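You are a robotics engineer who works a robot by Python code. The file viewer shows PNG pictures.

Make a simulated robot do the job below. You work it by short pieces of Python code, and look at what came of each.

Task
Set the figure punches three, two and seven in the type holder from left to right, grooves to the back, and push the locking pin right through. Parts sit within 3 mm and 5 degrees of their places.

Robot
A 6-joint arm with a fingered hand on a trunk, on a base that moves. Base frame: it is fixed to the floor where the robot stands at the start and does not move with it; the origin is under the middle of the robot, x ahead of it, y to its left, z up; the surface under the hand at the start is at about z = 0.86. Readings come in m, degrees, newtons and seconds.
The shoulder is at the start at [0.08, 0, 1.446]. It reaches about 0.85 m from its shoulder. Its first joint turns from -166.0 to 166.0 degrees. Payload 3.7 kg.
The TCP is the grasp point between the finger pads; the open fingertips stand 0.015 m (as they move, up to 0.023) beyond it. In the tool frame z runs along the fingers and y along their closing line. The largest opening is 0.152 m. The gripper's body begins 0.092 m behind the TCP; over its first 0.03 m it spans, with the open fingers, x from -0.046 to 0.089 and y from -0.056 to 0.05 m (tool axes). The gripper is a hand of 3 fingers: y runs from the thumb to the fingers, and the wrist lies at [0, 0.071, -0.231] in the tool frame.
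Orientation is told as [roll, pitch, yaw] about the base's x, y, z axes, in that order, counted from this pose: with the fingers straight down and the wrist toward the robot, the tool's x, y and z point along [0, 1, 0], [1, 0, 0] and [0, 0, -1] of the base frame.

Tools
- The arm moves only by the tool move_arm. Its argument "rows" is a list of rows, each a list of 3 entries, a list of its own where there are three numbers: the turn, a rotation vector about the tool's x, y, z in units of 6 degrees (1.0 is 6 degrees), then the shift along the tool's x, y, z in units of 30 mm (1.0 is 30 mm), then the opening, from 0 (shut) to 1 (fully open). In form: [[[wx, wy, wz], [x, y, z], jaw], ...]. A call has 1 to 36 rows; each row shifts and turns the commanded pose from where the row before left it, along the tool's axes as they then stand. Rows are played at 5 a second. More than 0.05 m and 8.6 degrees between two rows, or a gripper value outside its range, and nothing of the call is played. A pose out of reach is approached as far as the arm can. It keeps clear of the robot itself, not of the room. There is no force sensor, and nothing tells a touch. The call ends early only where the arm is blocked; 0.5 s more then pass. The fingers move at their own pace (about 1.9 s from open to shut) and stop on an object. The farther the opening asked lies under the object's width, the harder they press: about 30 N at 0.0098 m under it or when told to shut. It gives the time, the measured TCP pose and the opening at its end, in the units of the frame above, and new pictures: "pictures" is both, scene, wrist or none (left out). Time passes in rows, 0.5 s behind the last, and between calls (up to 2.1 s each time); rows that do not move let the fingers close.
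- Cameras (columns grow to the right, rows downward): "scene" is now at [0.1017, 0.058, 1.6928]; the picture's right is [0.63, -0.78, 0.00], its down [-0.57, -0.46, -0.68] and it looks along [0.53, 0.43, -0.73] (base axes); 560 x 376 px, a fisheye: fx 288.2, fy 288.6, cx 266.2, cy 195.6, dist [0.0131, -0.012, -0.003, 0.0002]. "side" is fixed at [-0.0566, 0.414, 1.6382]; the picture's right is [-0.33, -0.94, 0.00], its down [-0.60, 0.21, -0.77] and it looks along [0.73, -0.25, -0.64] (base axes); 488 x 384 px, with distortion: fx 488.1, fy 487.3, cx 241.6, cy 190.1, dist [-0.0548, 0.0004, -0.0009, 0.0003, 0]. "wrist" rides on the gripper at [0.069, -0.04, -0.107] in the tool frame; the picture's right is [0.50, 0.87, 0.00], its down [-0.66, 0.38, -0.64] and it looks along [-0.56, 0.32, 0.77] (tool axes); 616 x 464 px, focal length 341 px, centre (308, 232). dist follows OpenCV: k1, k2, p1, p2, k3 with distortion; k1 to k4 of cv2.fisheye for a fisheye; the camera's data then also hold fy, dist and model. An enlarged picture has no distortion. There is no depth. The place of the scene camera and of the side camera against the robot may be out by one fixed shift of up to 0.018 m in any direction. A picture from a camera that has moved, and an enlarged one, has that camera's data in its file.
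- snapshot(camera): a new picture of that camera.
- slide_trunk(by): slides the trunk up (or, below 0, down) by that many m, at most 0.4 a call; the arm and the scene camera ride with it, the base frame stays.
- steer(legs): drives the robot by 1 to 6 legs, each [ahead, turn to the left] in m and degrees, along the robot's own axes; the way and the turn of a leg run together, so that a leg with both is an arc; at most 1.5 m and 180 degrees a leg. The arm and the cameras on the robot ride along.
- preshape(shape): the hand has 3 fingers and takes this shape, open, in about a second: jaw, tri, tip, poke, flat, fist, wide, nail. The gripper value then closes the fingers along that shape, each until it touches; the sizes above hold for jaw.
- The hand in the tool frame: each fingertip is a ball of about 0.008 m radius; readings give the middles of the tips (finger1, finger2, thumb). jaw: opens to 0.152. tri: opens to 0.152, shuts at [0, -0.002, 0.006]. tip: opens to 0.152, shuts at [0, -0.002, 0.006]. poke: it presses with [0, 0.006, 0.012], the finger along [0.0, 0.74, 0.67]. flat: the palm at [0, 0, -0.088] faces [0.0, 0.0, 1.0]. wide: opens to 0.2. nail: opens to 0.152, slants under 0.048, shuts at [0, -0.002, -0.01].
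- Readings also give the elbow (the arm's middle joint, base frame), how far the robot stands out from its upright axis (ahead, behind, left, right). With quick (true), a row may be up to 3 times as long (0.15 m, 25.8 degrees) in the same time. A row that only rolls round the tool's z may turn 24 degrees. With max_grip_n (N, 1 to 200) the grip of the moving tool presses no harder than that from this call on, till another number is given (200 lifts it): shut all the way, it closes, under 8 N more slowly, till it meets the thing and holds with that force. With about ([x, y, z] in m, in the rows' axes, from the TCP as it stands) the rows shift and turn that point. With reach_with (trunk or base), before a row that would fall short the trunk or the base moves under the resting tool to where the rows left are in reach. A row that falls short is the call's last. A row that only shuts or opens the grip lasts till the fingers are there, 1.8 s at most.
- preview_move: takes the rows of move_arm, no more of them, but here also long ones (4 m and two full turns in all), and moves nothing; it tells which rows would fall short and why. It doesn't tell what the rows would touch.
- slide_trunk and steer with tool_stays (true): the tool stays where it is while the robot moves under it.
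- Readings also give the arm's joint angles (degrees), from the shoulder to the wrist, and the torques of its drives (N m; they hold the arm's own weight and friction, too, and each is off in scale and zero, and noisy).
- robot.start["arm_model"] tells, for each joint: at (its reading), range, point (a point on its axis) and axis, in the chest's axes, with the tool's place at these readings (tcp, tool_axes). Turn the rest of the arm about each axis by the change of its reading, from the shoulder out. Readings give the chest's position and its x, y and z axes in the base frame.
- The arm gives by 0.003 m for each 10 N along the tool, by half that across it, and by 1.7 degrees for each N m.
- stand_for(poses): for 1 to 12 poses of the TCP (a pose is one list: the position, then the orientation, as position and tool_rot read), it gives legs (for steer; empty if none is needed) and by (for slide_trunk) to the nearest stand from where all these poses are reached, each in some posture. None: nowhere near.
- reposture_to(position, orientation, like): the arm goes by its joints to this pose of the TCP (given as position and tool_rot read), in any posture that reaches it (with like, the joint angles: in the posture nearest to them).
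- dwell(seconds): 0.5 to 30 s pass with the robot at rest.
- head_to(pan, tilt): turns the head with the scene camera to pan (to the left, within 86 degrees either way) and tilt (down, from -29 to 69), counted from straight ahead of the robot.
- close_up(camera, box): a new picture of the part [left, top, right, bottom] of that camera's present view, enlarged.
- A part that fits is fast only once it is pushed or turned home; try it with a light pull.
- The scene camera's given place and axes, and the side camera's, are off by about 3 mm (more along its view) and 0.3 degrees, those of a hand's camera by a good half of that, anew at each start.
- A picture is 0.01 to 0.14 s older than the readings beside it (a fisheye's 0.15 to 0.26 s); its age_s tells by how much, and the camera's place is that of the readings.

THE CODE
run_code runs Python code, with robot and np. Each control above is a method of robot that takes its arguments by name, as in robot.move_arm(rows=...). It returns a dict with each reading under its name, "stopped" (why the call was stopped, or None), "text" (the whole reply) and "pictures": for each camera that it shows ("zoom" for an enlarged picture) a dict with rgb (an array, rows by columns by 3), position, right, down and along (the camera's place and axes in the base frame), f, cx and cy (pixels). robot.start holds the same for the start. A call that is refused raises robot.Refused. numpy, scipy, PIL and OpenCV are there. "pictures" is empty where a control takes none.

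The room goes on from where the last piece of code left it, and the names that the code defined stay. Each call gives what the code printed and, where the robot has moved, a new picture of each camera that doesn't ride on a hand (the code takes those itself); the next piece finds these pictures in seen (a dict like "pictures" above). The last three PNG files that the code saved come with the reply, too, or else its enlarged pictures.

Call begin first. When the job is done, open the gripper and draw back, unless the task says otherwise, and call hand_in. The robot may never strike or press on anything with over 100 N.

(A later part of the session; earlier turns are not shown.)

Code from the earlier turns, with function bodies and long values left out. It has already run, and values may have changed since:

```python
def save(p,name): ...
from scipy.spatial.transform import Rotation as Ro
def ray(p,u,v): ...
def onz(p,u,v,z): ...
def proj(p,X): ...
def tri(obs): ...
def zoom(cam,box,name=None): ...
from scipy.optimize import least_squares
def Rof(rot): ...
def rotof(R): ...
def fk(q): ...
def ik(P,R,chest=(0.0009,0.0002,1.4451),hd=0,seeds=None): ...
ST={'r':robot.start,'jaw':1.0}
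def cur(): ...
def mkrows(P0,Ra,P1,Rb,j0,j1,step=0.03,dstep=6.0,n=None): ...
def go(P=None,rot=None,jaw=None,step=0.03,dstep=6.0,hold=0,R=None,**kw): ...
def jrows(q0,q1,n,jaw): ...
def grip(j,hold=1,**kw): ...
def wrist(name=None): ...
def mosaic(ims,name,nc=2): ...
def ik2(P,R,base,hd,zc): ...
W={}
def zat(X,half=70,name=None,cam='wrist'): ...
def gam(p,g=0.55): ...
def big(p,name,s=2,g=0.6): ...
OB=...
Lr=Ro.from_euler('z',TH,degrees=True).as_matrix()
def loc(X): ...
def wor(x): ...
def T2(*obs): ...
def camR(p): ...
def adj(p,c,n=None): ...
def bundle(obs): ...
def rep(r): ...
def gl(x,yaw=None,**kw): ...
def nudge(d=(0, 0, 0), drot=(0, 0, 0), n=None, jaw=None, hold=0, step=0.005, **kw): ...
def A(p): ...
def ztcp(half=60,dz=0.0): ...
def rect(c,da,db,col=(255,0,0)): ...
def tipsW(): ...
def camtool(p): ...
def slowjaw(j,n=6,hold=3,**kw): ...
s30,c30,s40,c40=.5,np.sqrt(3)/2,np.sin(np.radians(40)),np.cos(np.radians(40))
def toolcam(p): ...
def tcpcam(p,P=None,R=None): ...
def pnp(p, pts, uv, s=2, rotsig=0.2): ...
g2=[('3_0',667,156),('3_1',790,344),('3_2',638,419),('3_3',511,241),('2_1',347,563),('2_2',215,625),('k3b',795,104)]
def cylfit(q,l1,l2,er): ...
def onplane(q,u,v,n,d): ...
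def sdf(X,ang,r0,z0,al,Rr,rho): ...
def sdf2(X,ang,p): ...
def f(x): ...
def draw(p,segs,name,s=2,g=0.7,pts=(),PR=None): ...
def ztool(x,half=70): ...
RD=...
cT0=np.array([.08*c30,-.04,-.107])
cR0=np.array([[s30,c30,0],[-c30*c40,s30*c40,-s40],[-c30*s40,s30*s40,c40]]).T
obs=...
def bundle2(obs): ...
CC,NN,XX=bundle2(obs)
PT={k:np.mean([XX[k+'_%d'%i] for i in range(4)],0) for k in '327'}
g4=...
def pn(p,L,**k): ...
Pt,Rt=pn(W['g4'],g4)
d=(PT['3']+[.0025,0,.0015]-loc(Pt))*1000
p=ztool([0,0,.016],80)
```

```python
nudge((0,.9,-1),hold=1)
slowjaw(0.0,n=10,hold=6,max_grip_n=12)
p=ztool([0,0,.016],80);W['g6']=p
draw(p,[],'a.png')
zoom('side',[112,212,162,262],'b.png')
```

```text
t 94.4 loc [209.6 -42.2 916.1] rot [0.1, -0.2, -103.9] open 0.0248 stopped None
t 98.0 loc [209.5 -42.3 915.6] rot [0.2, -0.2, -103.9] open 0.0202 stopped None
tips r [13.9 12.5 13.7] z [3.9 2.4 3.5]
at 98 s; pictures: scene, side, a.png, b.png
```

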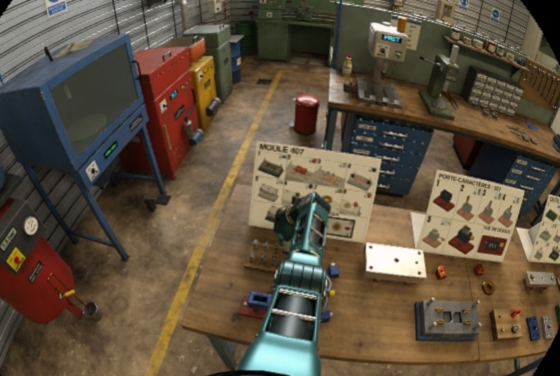

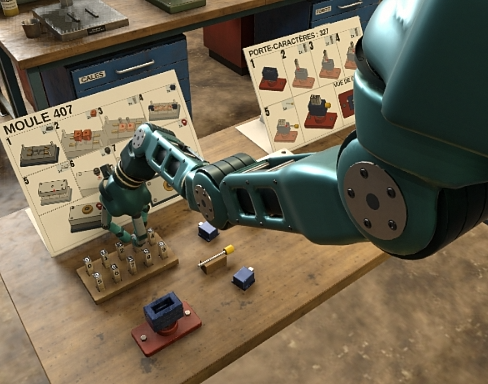

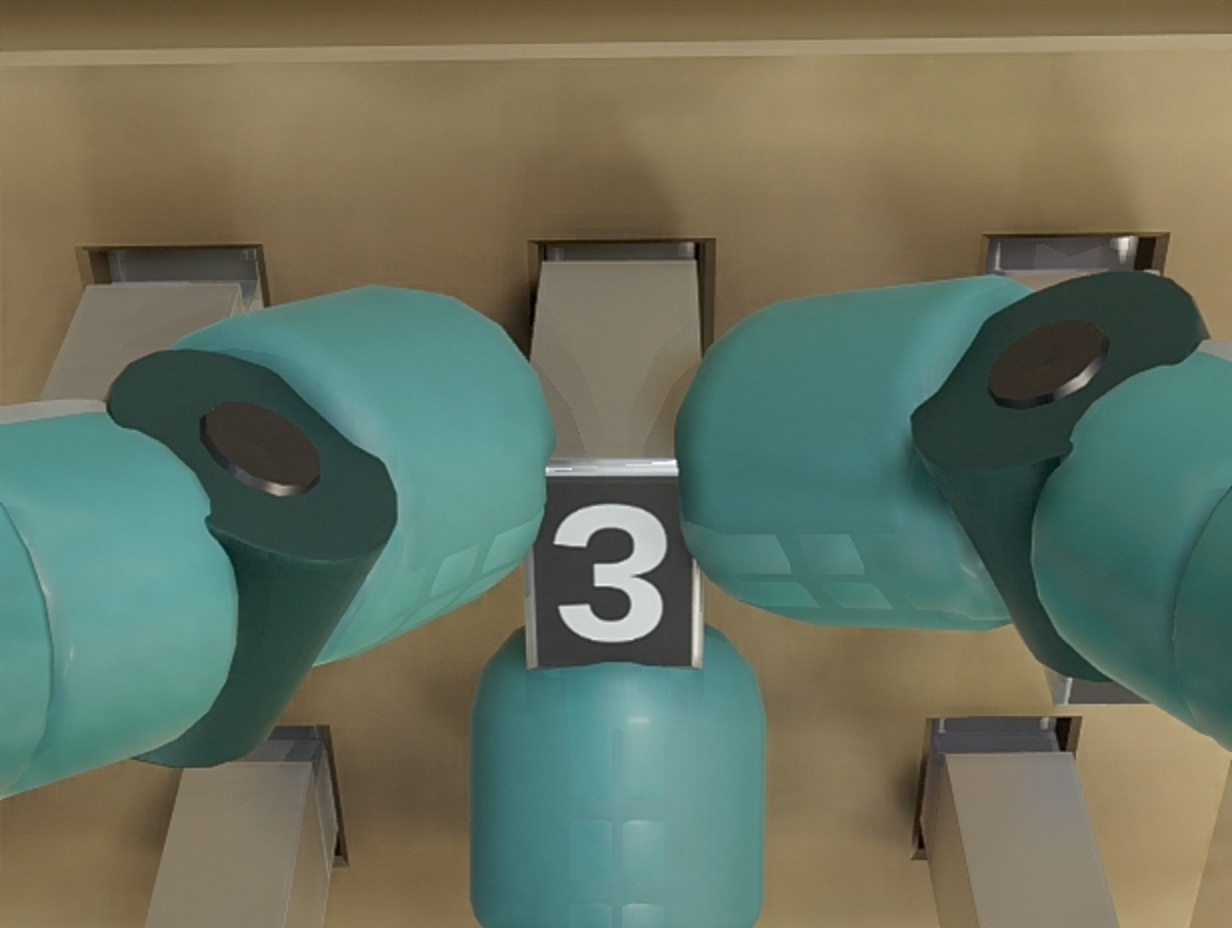

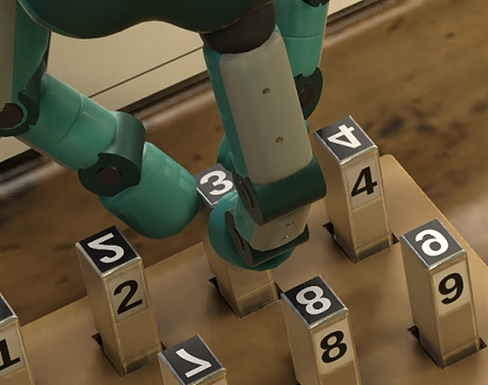

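```python
slowjaw(0.135,n=8,hold=6)
nudge((-3,0,0),hold=1); nudge((0,0,-3),hold=2,step=.0015)
t=np.array(ST['r']['fingertips'])*1000;print(t)
p=ztool([0,0,.016],80);W['g7']=p
draw(p,[],'a.png')
zoom('side',[112,212,162,262],'b.png')
```

```text
t 101.3 loc [209.5 -42.3 915.9] rot [0.2, -0.2, -103.9] open 0.0205 stopped None
tips r [13.9 12.8 14.8] z [3.9 3.3 4.2]
t 102.2 loc [206.1 -43.3 915.7] rot [0.2, -0.2, -103.9] open 0.0188 stopped None
t 103.5 loc [207.  -44.8 913.4] rot [0.3, -0.2, -103.9] open 0.0228 stopped None
[[ 11.5   7.2   2.7]
 [-10.4   5.9   2.9]
 [ -0.2 -14.9   4. ]]
at 103 s; pictures: scene, side, a.png, b.png
```

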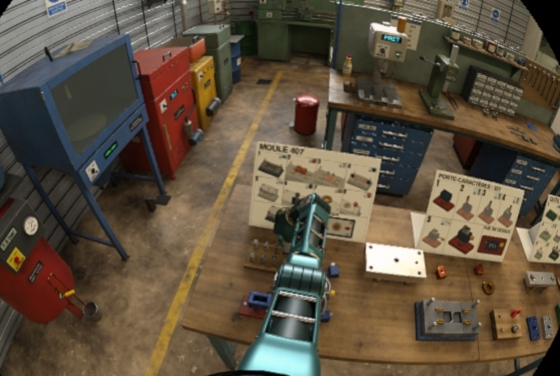

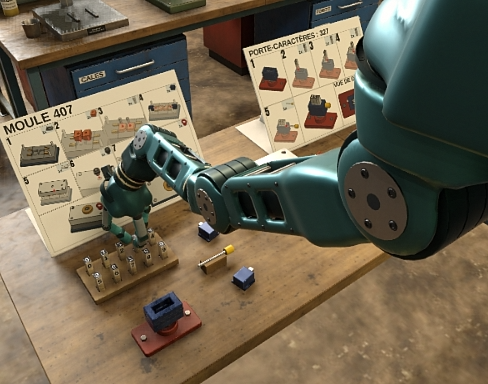

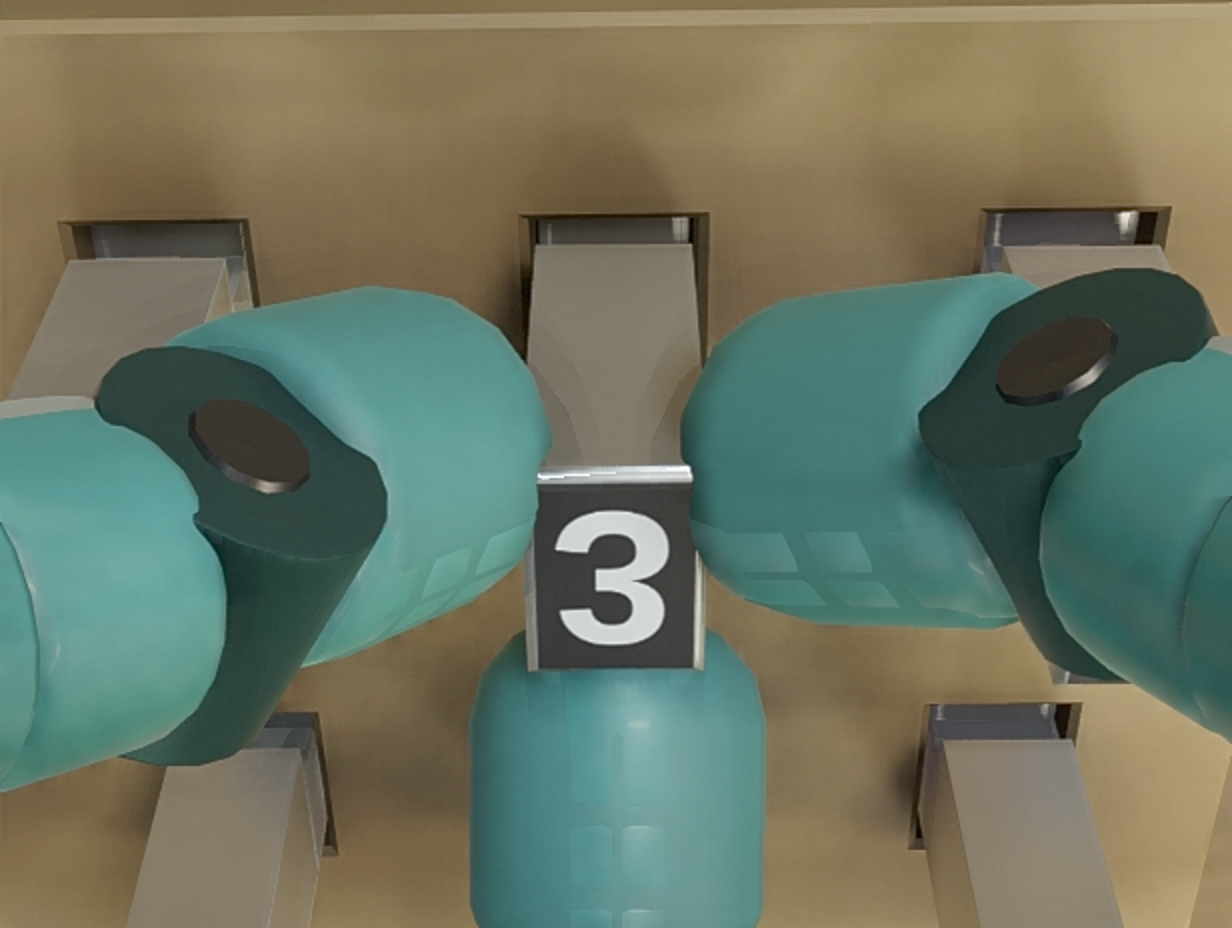

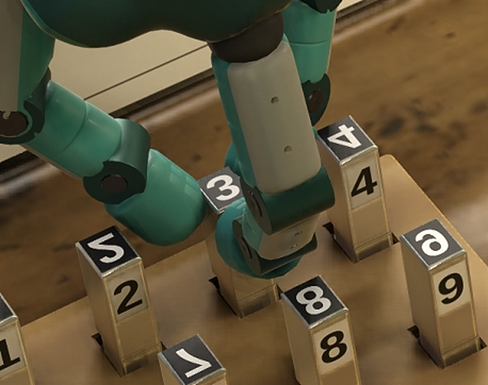

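```python
slowjaw(0.162,n=3,hold=8)
p=ztool([0,0,.016],80);W['g8']=p
draw(p,[],'a.png')
zoom('side',[112,212,162,262],'b.png')
```

```text
t 105.8 loc [205.3 -43.  912.3] rot [0.2, -0.2, -103.9] open 0.0243 stopped None
tips r [15.4 13.7 15.9] z [4.3 3.7 3.9]
at 106 s; pictures: scene, side, a.png, b.png
```

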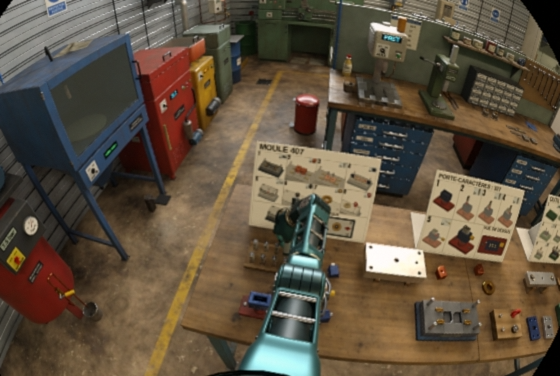

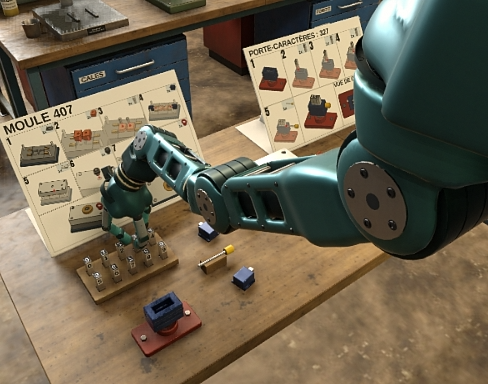

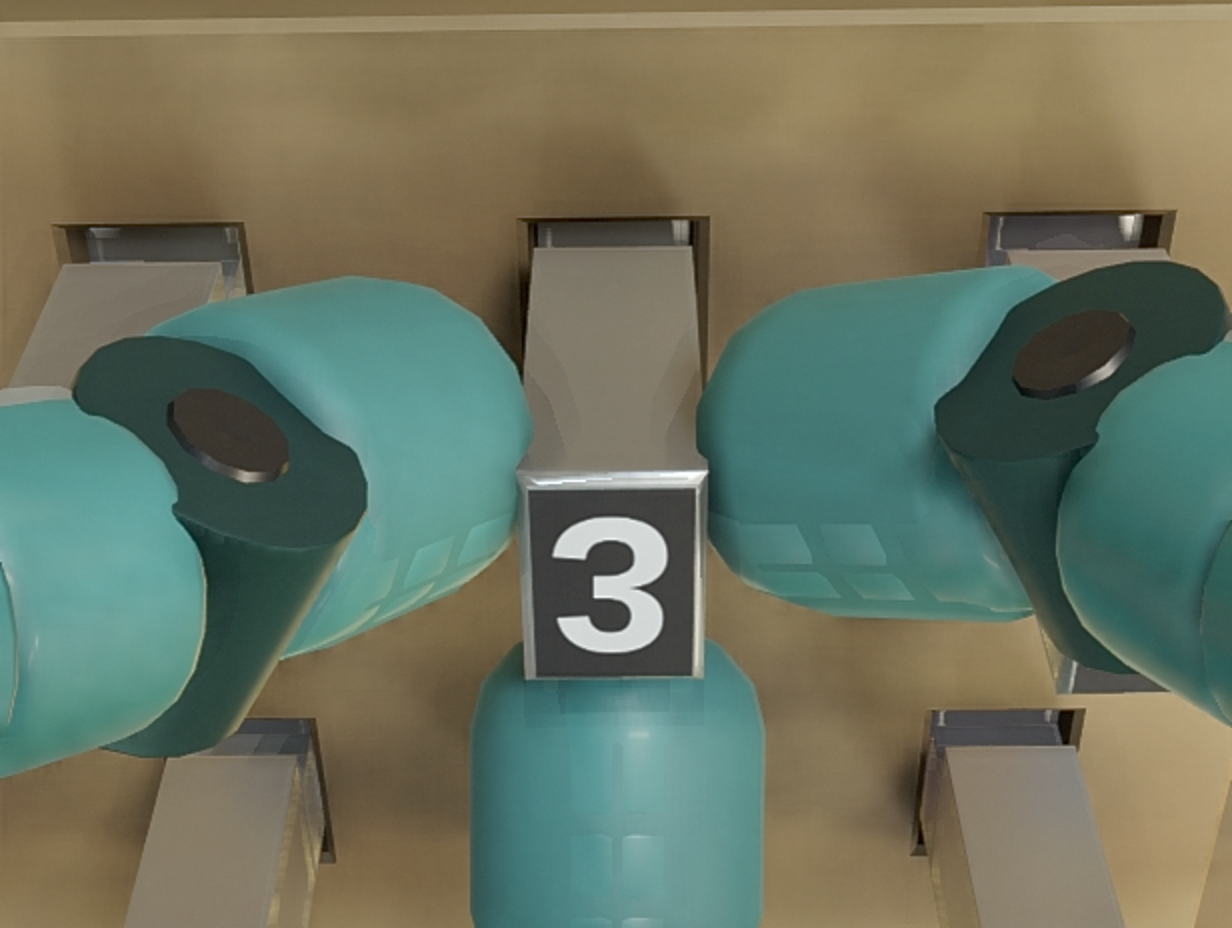

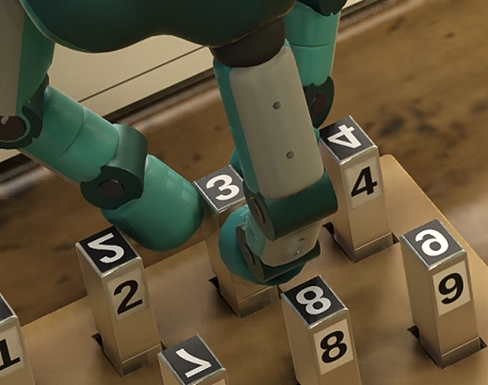

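```python
g8=[('k3a',711,215),('k3c',516,217),('k2a',245,222),('k2c',51,225),('k7a',316,718),('k7b',335,863)]
Pt,Rt=pn(W['g8'],g8)
q=tcpcam(W['g8'],Pt,Rt)
print([ (loc(onz(q,u/2,v/2,.9147))*1000).round(1) for u,v in [(709,470),(704,678),(525,679),(517,471)]],[(XX['3_%d'%i]*1000).round(1) for i in range(4)])
r=rep(robot.dwell(seconds=2));print(np.array(r['fingertips'])*1000)
p=ztool([0,0,.016],80);W['g9']=p
draw(p,[],'a.png')
```

```text
pnp tcp [205.  -42.8 912.5] read [205.3 -43.  912.3] drot [-0.07  0.06 -0.08] rms px 0.6
[array([216.2, -48.8, 914.7]), array([199.5, -48.9, 914.7]), array([199.5, -36.7, 914.7]), array([216.2, -36.8, 914.7])] [array([213.8, -48.8, 914.8]), array([197.7, -49. , 914.7]), array([197.6, -37.2, 914.6]), array([213.6, -37. , 914.8])]
t 107.8 loc [205.3 -43.  912.2] rot [0.2, -0.2, -103.9] open 0.0242 stopped None
[[ 13.3   7.8   4.3]
 [-11.9   6.8   3.7]
 [  0.4 -15.2   4.6]]
at 108 s; pictures: scene, side, a.png
```

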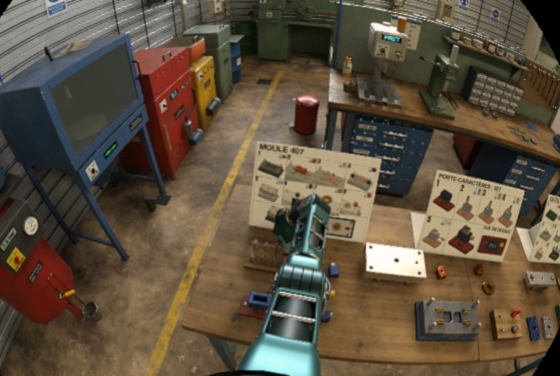

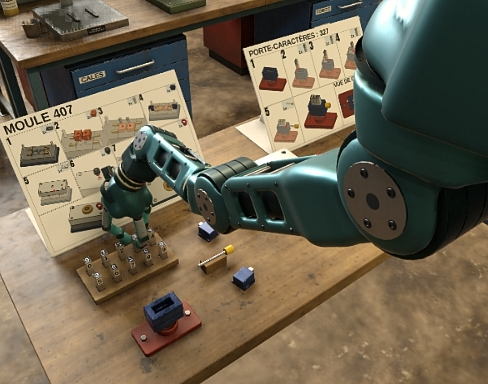

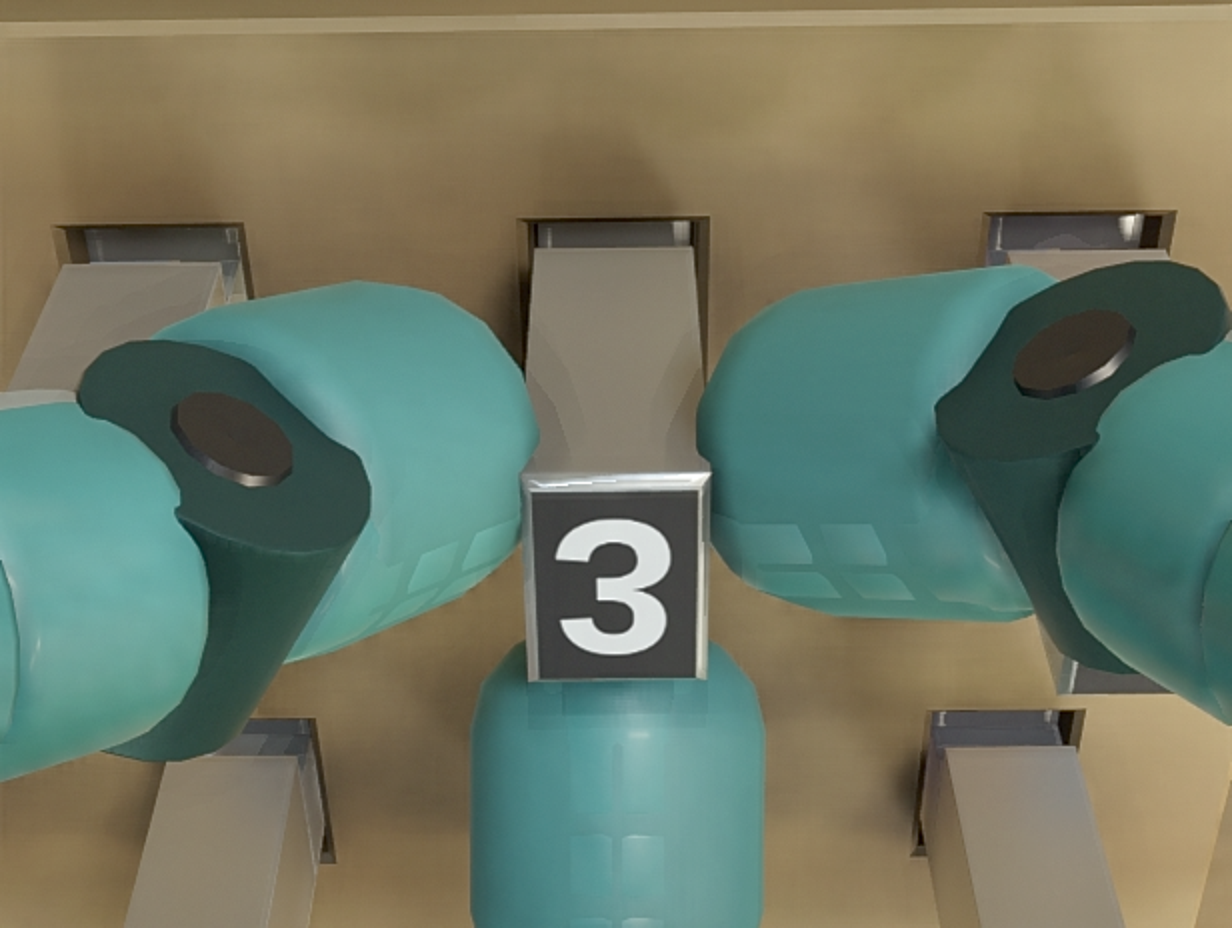

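```python
nudge((-1.9,0,0),hold=1)
slowjaw(0.0,n=6,hold=5,max_grip_n=12)
p=ztool([0,0,.016],80);W['g10']=p; i1=gam(p,.7)
nudge((0,0,8),step=.002,hold=1)
p=ztool([0,0,.016],80);W['g11']=p
print(np.array(ST['r']['fingertips'])*1000)
mosaic([i1,gam(p,.7)],'a.png')
zoom('side',[112,212,162,262],'b.png')
```

```text
t 108.5 loc [203.9 -43.  912. ] rot [0.2, -0.2, -103.9] open 0.0249 stopped None
t 111.4 loc [204.  -43.1 911.7] rot [0.2, -0.2, -103.9] open 0.0223 stopped None
tips r [12.1 11.5 16.5] z [4.4 3.  4.1]
t 112.9 loc [203.1 -43.3 919.1] rot [0.2, -0.5, -104.0] open 0.0216 stopped None
[[ 10.3   6.4   4.4]
 [ -9.7   6.2   3. ]
 [ -0.4 -15.2   4.3]]
at 113 s; pictures: scene, side, a.png, b.png
```

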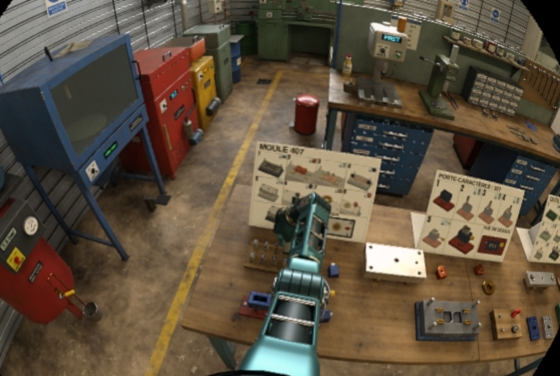

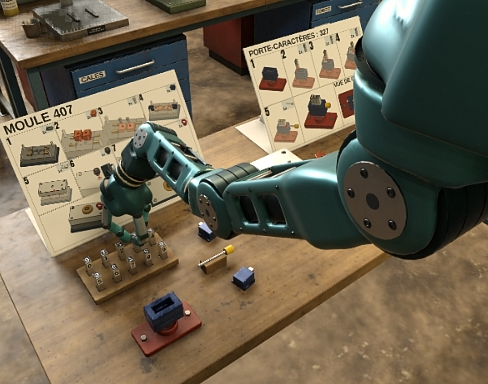

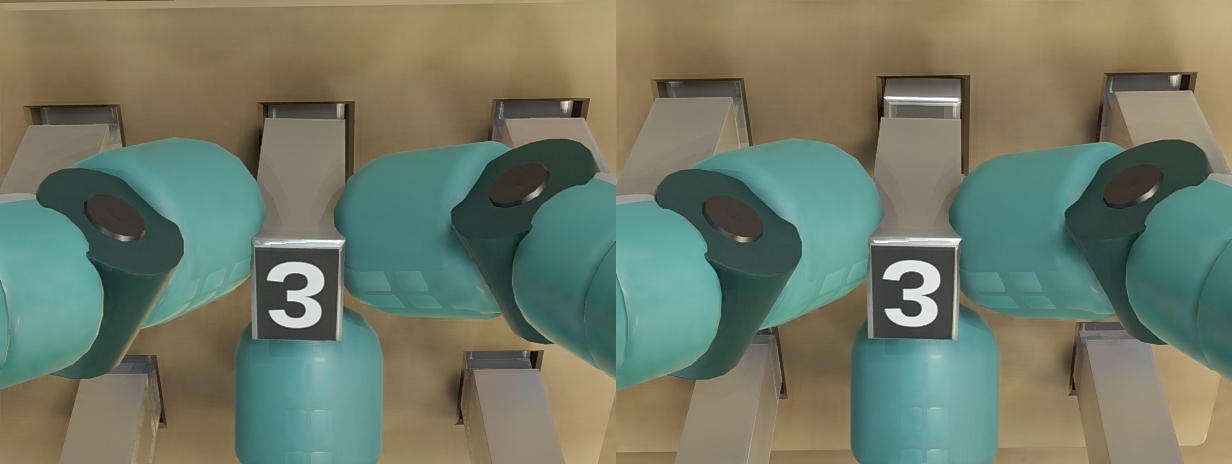

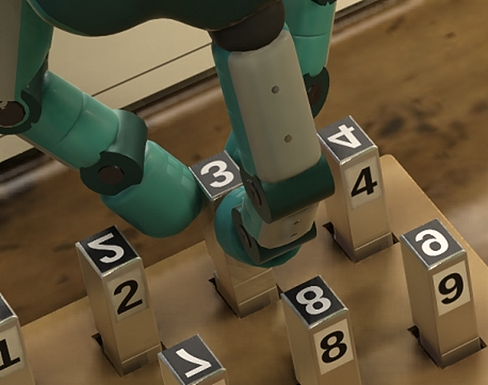

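```python
nudge((0,0,16),step=.003)
nudge((0,0,68),step=.008,hold=2)
print(np.array(ST['r']['fingertips'])*1000)
p=ztool([0,0,.022],52);W['q1']=p
draw(p,[],'a.png')
zoom('side',[100,165,160,235],'b.png')
```

```text
t 114.6 loc [204.4 -43.2 937.7] rot [0.1, -0.5, -104.0] open 0.0216 stopped None
t 117.3 loc [ 204.   -44.2 1006.1] rot [0.2, -0.5, -104.0] open 0.0216 stopped None
[[  9.8   6.    3. ]
 [ -9.7   6.2   3. ]
 [ -0.4 -15.2   4.3]]
at 117 s; pictures: scene, side, a.png, b.png
```

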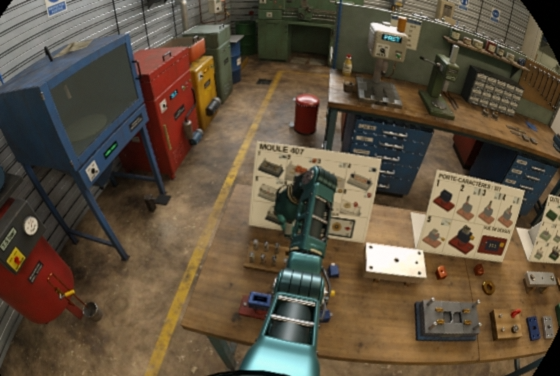

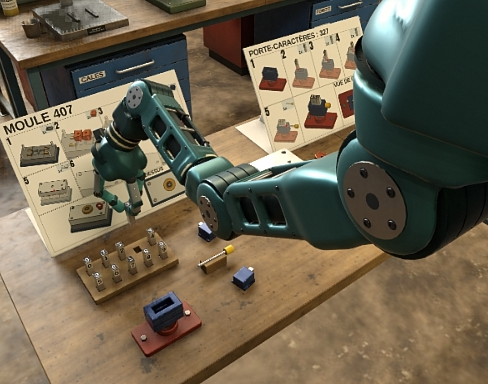

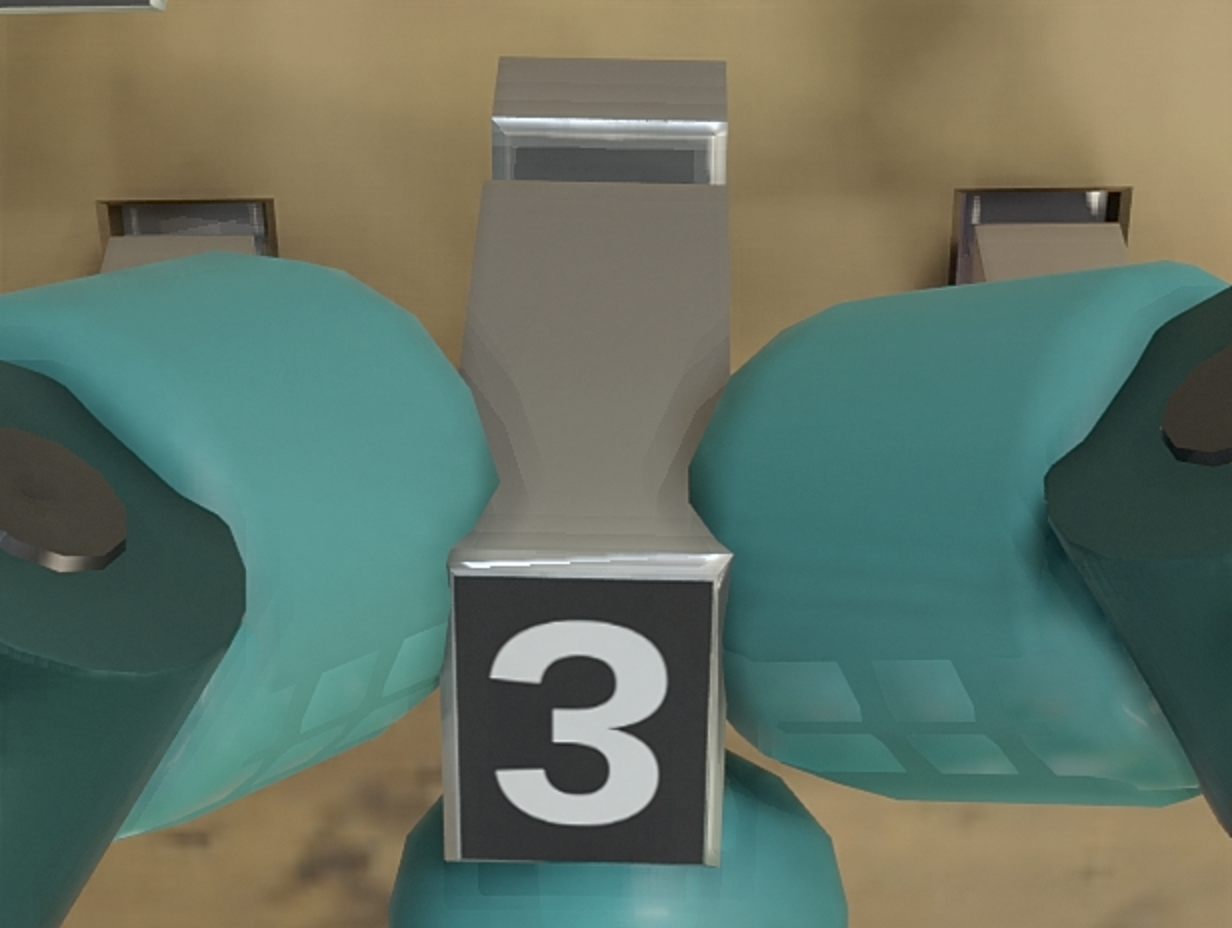

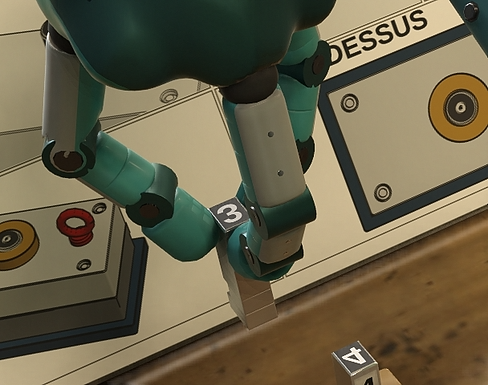

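```python
# punch frame: x back, y left, z up, origin top centre
def ppts(L=.050,gz=.0337,a=.008,b=.00595):
    return np.array([[a,-b,0],[-a,-b,0],[-a,b,0],[a,b,0],[a,-b,-gz],[a,b,-gz],[a,-b,-L],[a,b,-L]])
Rp0=Rof([0,0,256.3]).T@Lr   # upright punch in tool frame
def punchpose(p,uv,L=None,ztop=None,zs=.0007,verbose=True):
    q=toolcam(p);idx=[i for i,x in enumerate(uv) if x is not None];U=np.array([uv[i] for i in idx])/2
    def f(x):
        R=Rp0@Ro.from_rotvec(x[3:6]).as_matrix();X=ppts(L or x[6])[idx]@R.T+x[:3]
        e=(proj(q,X)-U).ravel()/.8
        return np.r_[e,(x[6]-.05)/.01,0 if ztop is None else (x[2]-ztop)/zs]
    o=least_squares(f,[0,0,0,0,0,0,.05],x_scale=1e-3);x=o.x;R=Rp0@Ro.from_rotvec(x[3:6]).as_matrix()
    if verbose: print('top (back,left,up)',(Rp0.T@x[:3]*1000).round(2),'rot',np.degrees(x[3:6]).round(2),'L',round(x[6]*1000,2),'rms',np.sqrt(np.mean(o.fun[:-2]**2)).round(2))
    return x[:3],R
punchpose(W['g5'],[(694,511),(690,700),(521,701),(512,513),(680,272),(527,274)])
punchpose(W['g4'],[(703,445),(700,631),(537,633),(529,447),(688,224),(540,225)])
uv=[(734,553),(720,865),(444,860),(448,548),(727,185),(483,180),(726,61),(499,57)]
punchpose(W['q1'],uv); punchpose(W['q1'],uv,ztop=-.003)
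```

```text
top (back,left,up) [-2.13  0.71 -0.98] rot [0.23 0.32 0.47] L 50.0 rms 0.32
top (back,left,up) [-1.68 -0.17 -8.34] rot [0.3  0.17 0.64] L 50.0 rms 0.3
top (back,left,up) [3.33 1.16 2.98] rot [-0.97  0.79 -1.23] L 48.46 rms 1.3
top (back,left,up) [3.33 1.16 2.99] rot [-0.97  0.79 -1.23] L 48.46 rms 1.3
at 117 s; pictures: none, as the robot has not moved
```

```python
PL=.0485
G=punchpose(W['q1'],uv,ztop=-.003)
def toolfor(bottom,G,rot=(0,0,0)):
    Rd=Lr@Ro.from_rotvec(np.radians(rot)).as_matrix();Rt=Rd@G[1].T
    top=wor(bottom)+Rd@np.array([0,0,PL])
    return top-Rt@G[0],Rt
def punchW(G,PR=None):
    P,R=PR or cur();Rw=R@G[1];top=P+R@G[0];b=top-Rw@np.array([0,0,PL])
    print('punch bottom',(loc(b)*1000).round(2),'rot',np.degrees(Ro.from_matrix(Lr.T@Rw).as_rotvec()).round(2));return loc(b),np.degrees(Ro.from_matrix(Lr.T@Rw).as_rotvec())
def psegs(G,PR=None):
    P,R=PR or cur();X=(ppts(PL)@G[1].T+G[0])@R.T+P
    return [(X[i],X[j],(0,255,0)) for i,j in [(0,1),(1,2),(2,3),(3,0),(4,5),(6,7),(0,6),(3,7)]]
HS=[(wor(XX['H%d'%i]),wor(XX['H%d'%((i+1)%4)]),(255,0,0)) for i in range(4)]
P,R=toolfor([.0003,.011,.957],G); go(P,R=R,step=.015,hold=1)
P,R=toolfor([.0003,.011,.944],G); go(P,R=R,step=.005,hold=2)
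print(ST['r']['joint angles']);punchW(G)
p=ztool([0,0,.036],78);W['q2']=p
draw(p,HS+psegs(G),'a.png')
zoom('side',[135,262,195,332],'b.png')
```

```text
top (back,left,up) [3.33 1.16 2.99] rot [-0.97  0.79 -1.23] L 48.46 rms 1.3
t 121.0 loc [  -2.5   11.4 1000.5] rot [-0.2, 1.6, -102.5] open 0.0214 stopped None
t 122.5 loc [ -2.8   9.6 988.8] rot [0.1, 1.2, -102.4] open 0.0217 stopped None
[11.8, 9.5, 0.0, 118.6, 33.4, -99.7, 138.8]
punch bottom [  0.34  10.78 943.35] rot [0.02 0.12 0.07]
at 123 s; pictures: scene, side, a.png, b.png
```

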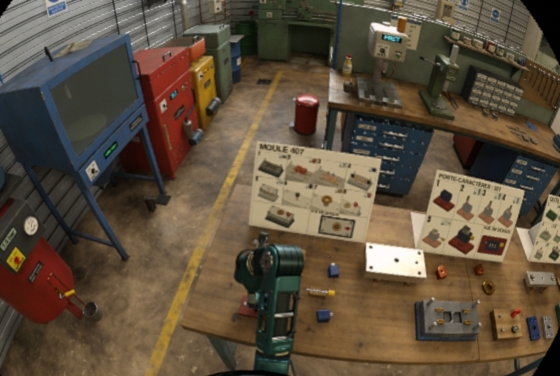

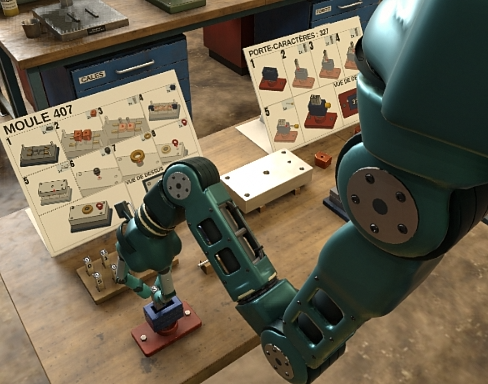

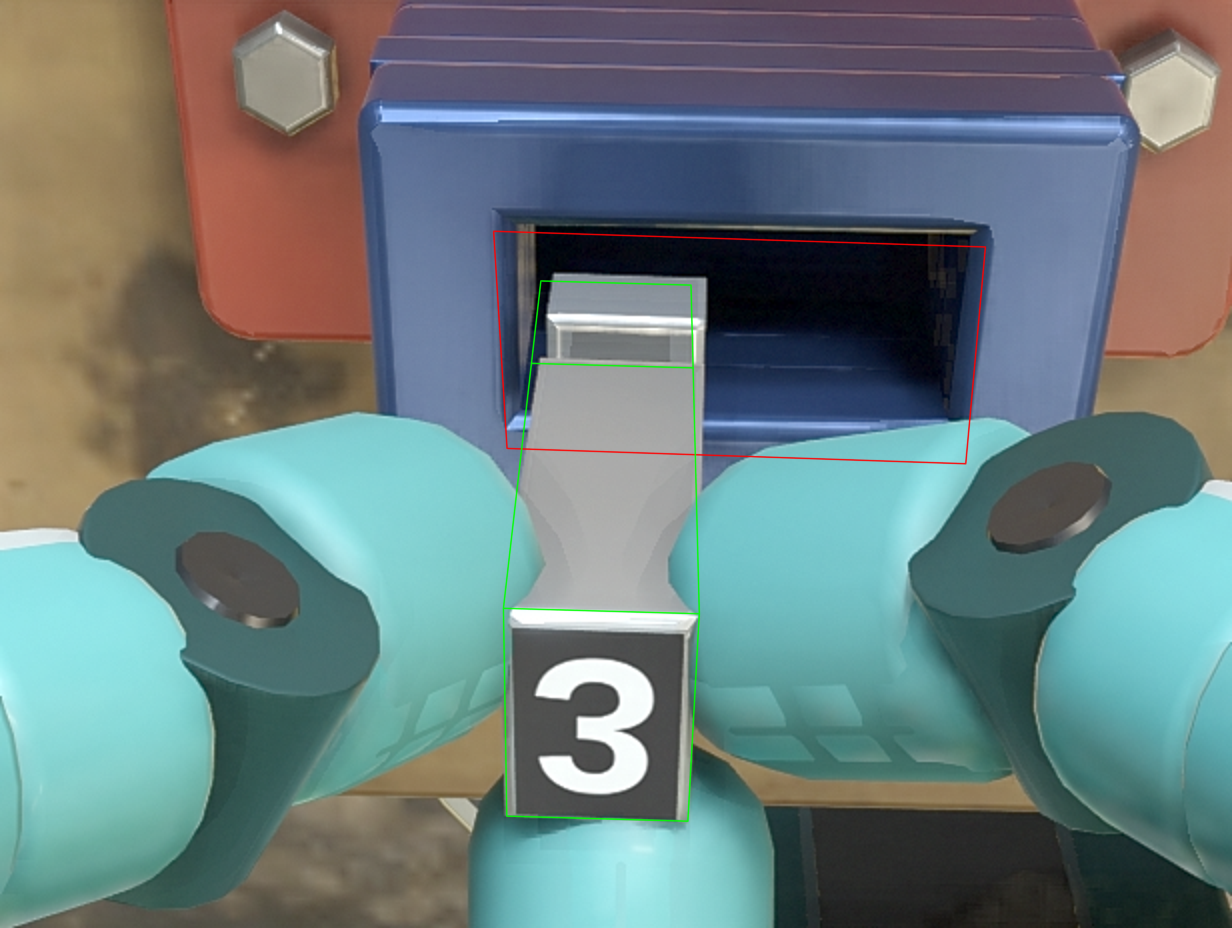

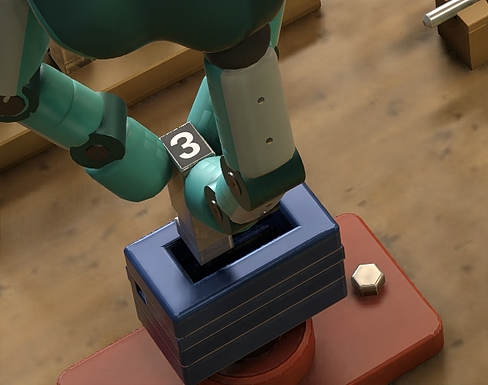

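```python
def sidez(box=(130,280,200,335),name=None,s=2,g=.7):
    p=zoom('side',box)
    if name: big(p,name,s=s,g=g)
    return p
Sq=sidez((128,276,204,336),'b.png',s=3)
p=ztool([0,0,.047],62);W['q3']=p
draw(p,[],'a.png',g=.6)
```

```text
at 123 s; pictures: b.png, a.png
```

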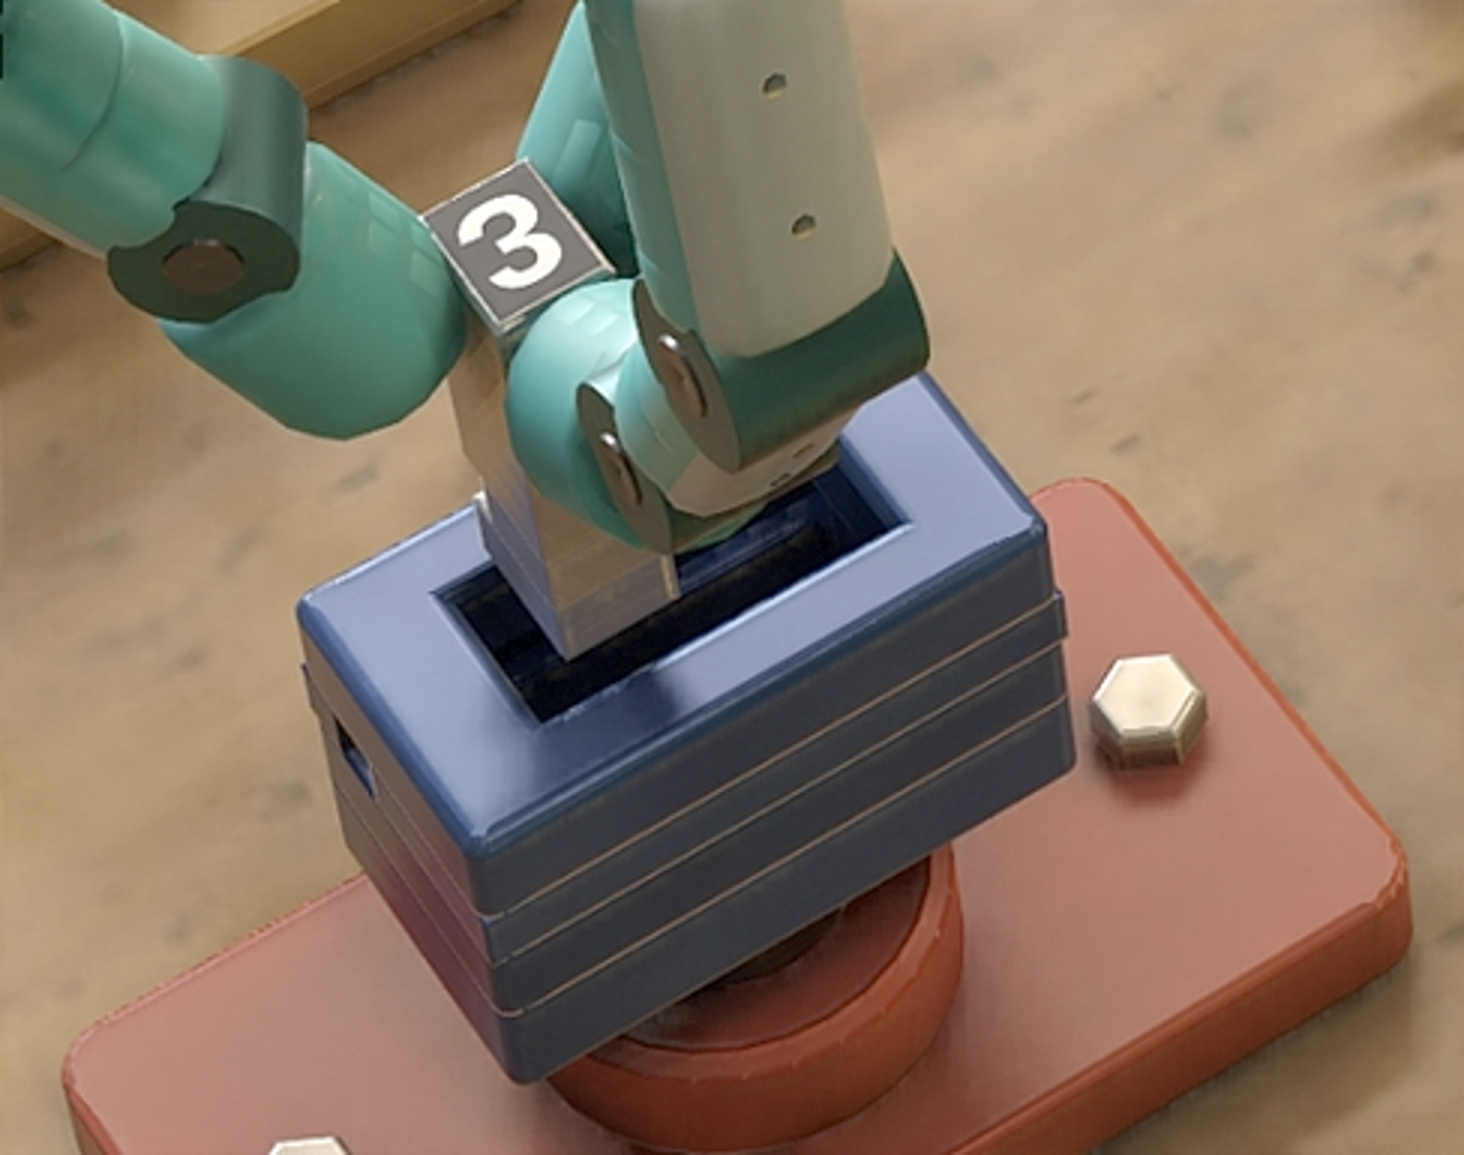

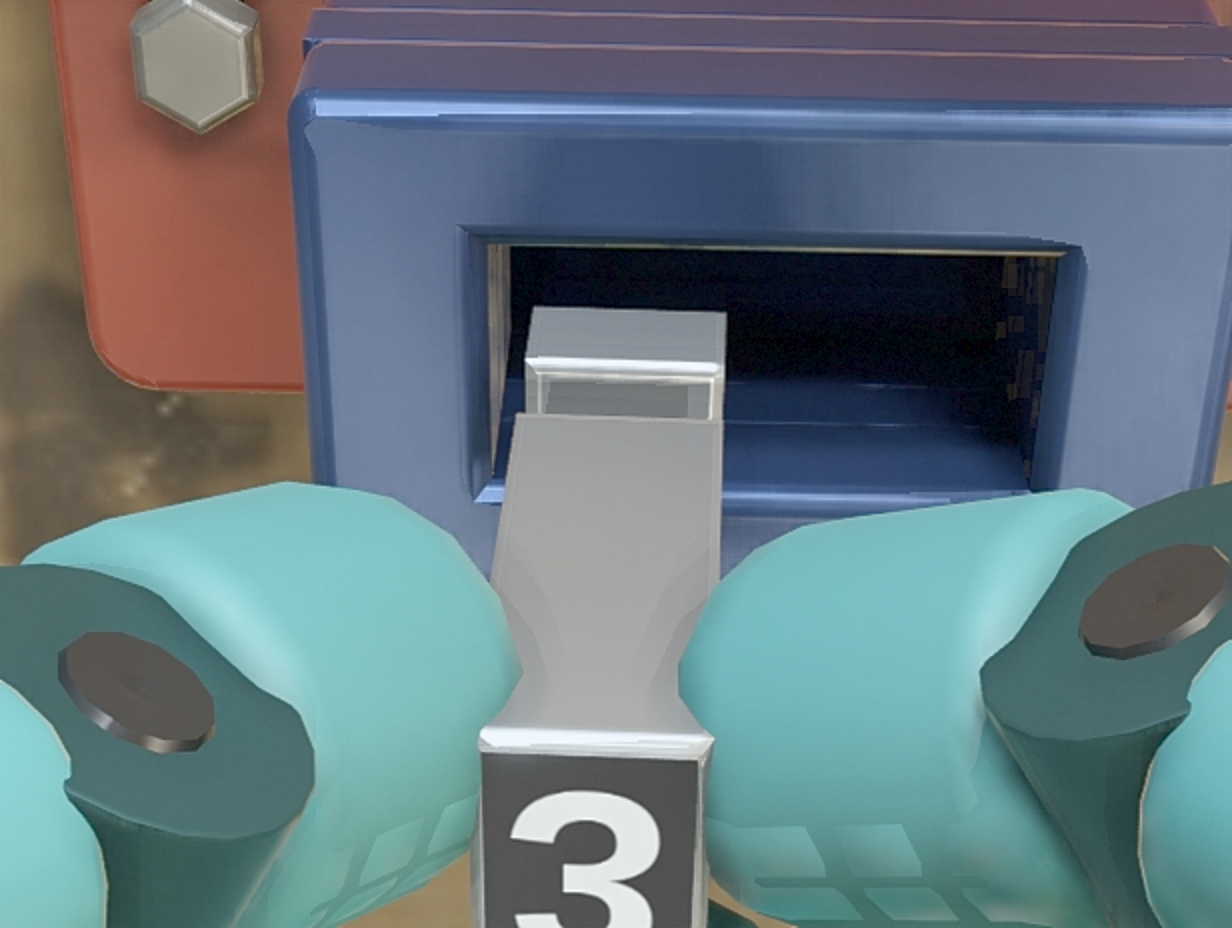

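```python
HO={k:{'H%d'%i:v[i] for i in range(4)} for k,v in OB.items()}
HO['h2'].update(I0=(492,399),I1=(665,314),I2=(868,614),I3=(707,682),T0=(322,278),B0=(331,236),T1=(692,82),B1=(690,43),T2=(1009,597),o0=(470,160),o1=(467,197),o2=(383,208))
HO['h3'].update(I0=(646,380),I1=(840,388),I2=(798,700),I3=(626,694),T1=(963,210),B1=(957,168),o0=(708,157),o1=(711,196),o2=(602,153))
HO['h4'].update(I0=(376,398),I2=(851,541),I3=(719,661),T2=(1027,500),T0=(201,322))
HO['h5'].update(I0=(813,279),I1=(926,488),I2=(456,720),I3=(326,539),T3=(108,447),B3=(122,407))
HO['q2']=dict(T3=(371,64),B3=(377,37),T0=(1123,79),B0=(1115,53),H3=(493,209),H0=(994,226),H2=(506,430),I3=(516,224),I0=(977,232))
HO['q3']=dict(H3=(457,225),H2=(473,501),I3=(487,243),I2=(491,478),I0=(1065,254),I1=(1031,490),H0=(1087,246),T3=(304,42),B3=(312,9))
SO=dict(H3=(428,592),H1=(916,523),H2=(535,730),I3=(452,597),I1=(888,523),T1=(1062,592),B1=(1068,634),T3=(301,665))
def hmodel(m):
    ca,cb,zt,yaw,ha,hb,ia,ib,cd,ma,mb,z1,z2,oa,ob=m;D={}
    Rz=Ro.from_euler('z',yaw).as_matrix()
    for i,(sa,sb) in enumerate([(1,-1),(-1,-1),(-1,1),(1,1)]):
        D['H%d'%i]=[sa*ha,sb*hb,0];D['I%d'%i]=[sa*ia,sb*ib,-cd];D['T%d'%i]=[sa*ma,sb*mb,-z1];D['B%d'%i]=[sa*ma,sb*mb,-z2]
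    D['o0']=[oa,-mb,-z2];D['o1']=[oa,-mb,-z1];D['o2']=[ob,-mb,-z2]
    return {k:Rz@np.array(v)+[ca,cb,zt] for k,v in D.items()}
def pfull(L):
    a,b=.008,.00595;D={}
    for i,(sa,sb) in enumerate([(1,-1),(-1,-1),(-1,1),(1,1)]):
        D['t%d'%i]=np.array([sa*a,sb*b,0]);D['g%d'%i]=np.array([sa*a,sb*b,-.0337]);D['b%d'%i]=np.array([sa*a,sb*b,-L])
    return D
PO={'q2':dict(t0=(697,613),t1=(689,820),t2=(506,816),t3=(508,607),g0=(703,363),g3=(540,358),b0=(707,278),b3=(553,273)),'q3':dict(t0=(714,739),t3=(480,731),g0=(723,420),g3=(517,412),b0=(727,313),b3=(532,306))}
PS=dict(t3=(420,214),t0=(526,159),t1=(614,270),t2=(502,331),b2=(567,659),b1=(679,597),g3=(463,452))
V=['h1z','h2','h3','h4','h5','q2']
def sidecam(p,s):
    q=dict(p);M=Ro.from_rotvec(s[3:]).as_matrix()@camR(p);q.update(position=np.array(p['position'])+s[:3],right=M[:,0],down=M[:,1],along=M[:,2]);return q
def f(x):
    m=x[:15];n=x[15:51].reshape(6,6);s=x[51:57];pp=x[57:63];L=x[63];D=hmodel(m);e=[]
    Rp=Ro.from_rotvec(pp[3:]).as_matrix();PD={k:Rp@v+pp[:3] for k,v in pfull(L).items()}
    for k,o in HO.items():
        i=V.index('q2' if k=='q3' else k);P,R=W[k]['PR'];q=tcpcam(W[k],P+n[i,:3],Ro.from_rotvec(n[i,3:]).as_matrix()@R)
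        e.append((proj(q,wor([D[a] for a in o]))-np.array(list(o.values()))/2).ravel())
        if k in PO: e.append((proj(q,wor([PD[a] for a in PO[k]]))-np.array(list(PO[k].values()))/2).ravel()/.7)
    q=sidecam(Sq,s)
    e.append((proj(q,wor([D[a] for a in SO]))-np.array(list(SO.values()))/3).ravel()/.7)
    e.append((proj(q,wor([PD[a] for a in PS]))-np.array(list(PS.values()))/3).ravel()/.7)
    return np.r_[np.concatenate(e),(n[:,:3]/.0007).ravel(),(n[:,3:]/.002).ravel(),s[:3]/.015,s[3:]/.005]
x0=np.r_[0,0,.9378,0,.0097,.02,.0085,.0185,.0015,.018,.0303,.0115,.0177,.004,.013,np.zeros(42),0,.011,.992,0,0,0,.0485]
o=least_squares(f,x0,x_scale=1e-3,loss='soft_l1',f_scale=1.5);x=o.x
HM=x[:15];SS=x[51:57];HD=hmodel(HM)
print('rms',np.sqrt(np.mean(o.fun**2)));print(dict(zip('ca,cb,zt,yaw,ha,hb,ia,ib,cd,ma,mb,z1,z2,oa,ob'.split(','),(HM*1000).round(2).tolist())))
print((x[15:51].reshape(6,6)[:,:3]@Lr*1000).round(1));print('side',SS[:3]*1000,np.degrees(SS[3:]))
Rp=Ro.from_rotvec(x[60:63]).as_matrix();print('L',x[63],'top',x[57:60]*1000,'rot',np.degrees(x[60:63]),'bottom',(x[57:60]-Rp[:,2]*x[63])*1000)
```

```text
rms 1.2938812243860922
{'ca': 0.54, 'cb': 0.65, 'zt': 937.1, 'yaw': 6.99, 'ha': 9.7, 'hb': 19.97, 'ia': 8.34, 'ib': 18.54, 'cd': 1.17, 'ma': 17.9, 'mb': 31.07, 'z1': 10.72, 'z2': 17.17, 'oa': 3.45, 'ob': 12.66}
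[[ 0.6  0.   0.3]
 [ 0.3 -0.   0.3]
 [-0.1  0.2 -0.1]
 [-0.3 -0.5 -0.2]
 [ 0.5  0.1 -0.2]
 [-1.3  0.2 -0.1]]
side [-10.3292  -3.2648   5.9523] [-0.1168 -0.4389 -0.3836]
L 0.04844605835420636 top [ -1.0094  10.9265 991.5164] rot [-1.1477 -0.796   0.2488] bottom [ -0.3343   9.9576 943.0848]
at 123 s; pictures: none, as the robot has not moved
```

```python
HS=[(wor(HD[c+'%d'%i]),wor(HD[c+'%d'%((i+1)%4)]),(255,0,0)) for i in range(4) for c in 'I']
SB=(128,276,204,336)
def look(k,zc=.036,half=78):
    p=ztool([0,0,zc],half);W[k]=p;draw(p,[],'a.png',g=.6)
    W[k+'s']=sidez(SB,'b.png',s=2)
def meas(k,Ho,Po,Ps=None):
    p=W[k];P,R=p['PR'];PD0=pfull(PL)
    def f(x):
        q=tcpcam(p,P+x[:3],Ro.from_rotvec(x[3:6]).as_matrix()@R);Rp=Ro.from_rotvec(x[9:12]).as_matrix()
        e=[(proj(q,wor([HD[a] for a in Ho]))-np.array(list(Ho.values()))/2).ravel(),(proj(q,wor([Rp@PD0[a]+x[6:9] for a in Po]))-np.array(list(Po.values()))/2).ravel()/.7]
        if Ps: e.append((proj(sidecam(W[k+'s'],SS),wor([Rp@PD0[a]+x[6:9] for a in Ps]))-np.array(list(Ps.values()))/2).ravel()/.7)
        return np.r_[np.concatenate(e),x[:3]/.0008,x[3:6]/.002]
    o=least_squares(f,np.r_[np.zeros(6),loc(P),0,0,0],x_scale=1e-3,loss='soft_l1',f_scale=1.5);x=o.x
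    Rp=Ro.from_rotvec(x[9:12]).as_matrix();b=x[6:9]-Rp[:,2]*PL
    print('tcp',(loc(P+x[:3])*1000).round(1),'top',(x[6:9]*1000).round(2),'bottom',(b*1000).round(2),'rot',np.degrees(x[9:12]).round(2),'rms',np.sqrt(np.mean(o.fun**2)).round(2))
    return b*1000,np.degrees(x[9:12])
nudge((1.44,.3,-4),(1.15,.8,.15),n=3,hold=2)
look('q4')
```

```text
t 124.0 loc [ -1.7   8.6 986.6] rot [-0.6, 1.9, -102.2] open 0.0212 stopped None
at 124 s; pictures: scene, side, a.png, b.png
```

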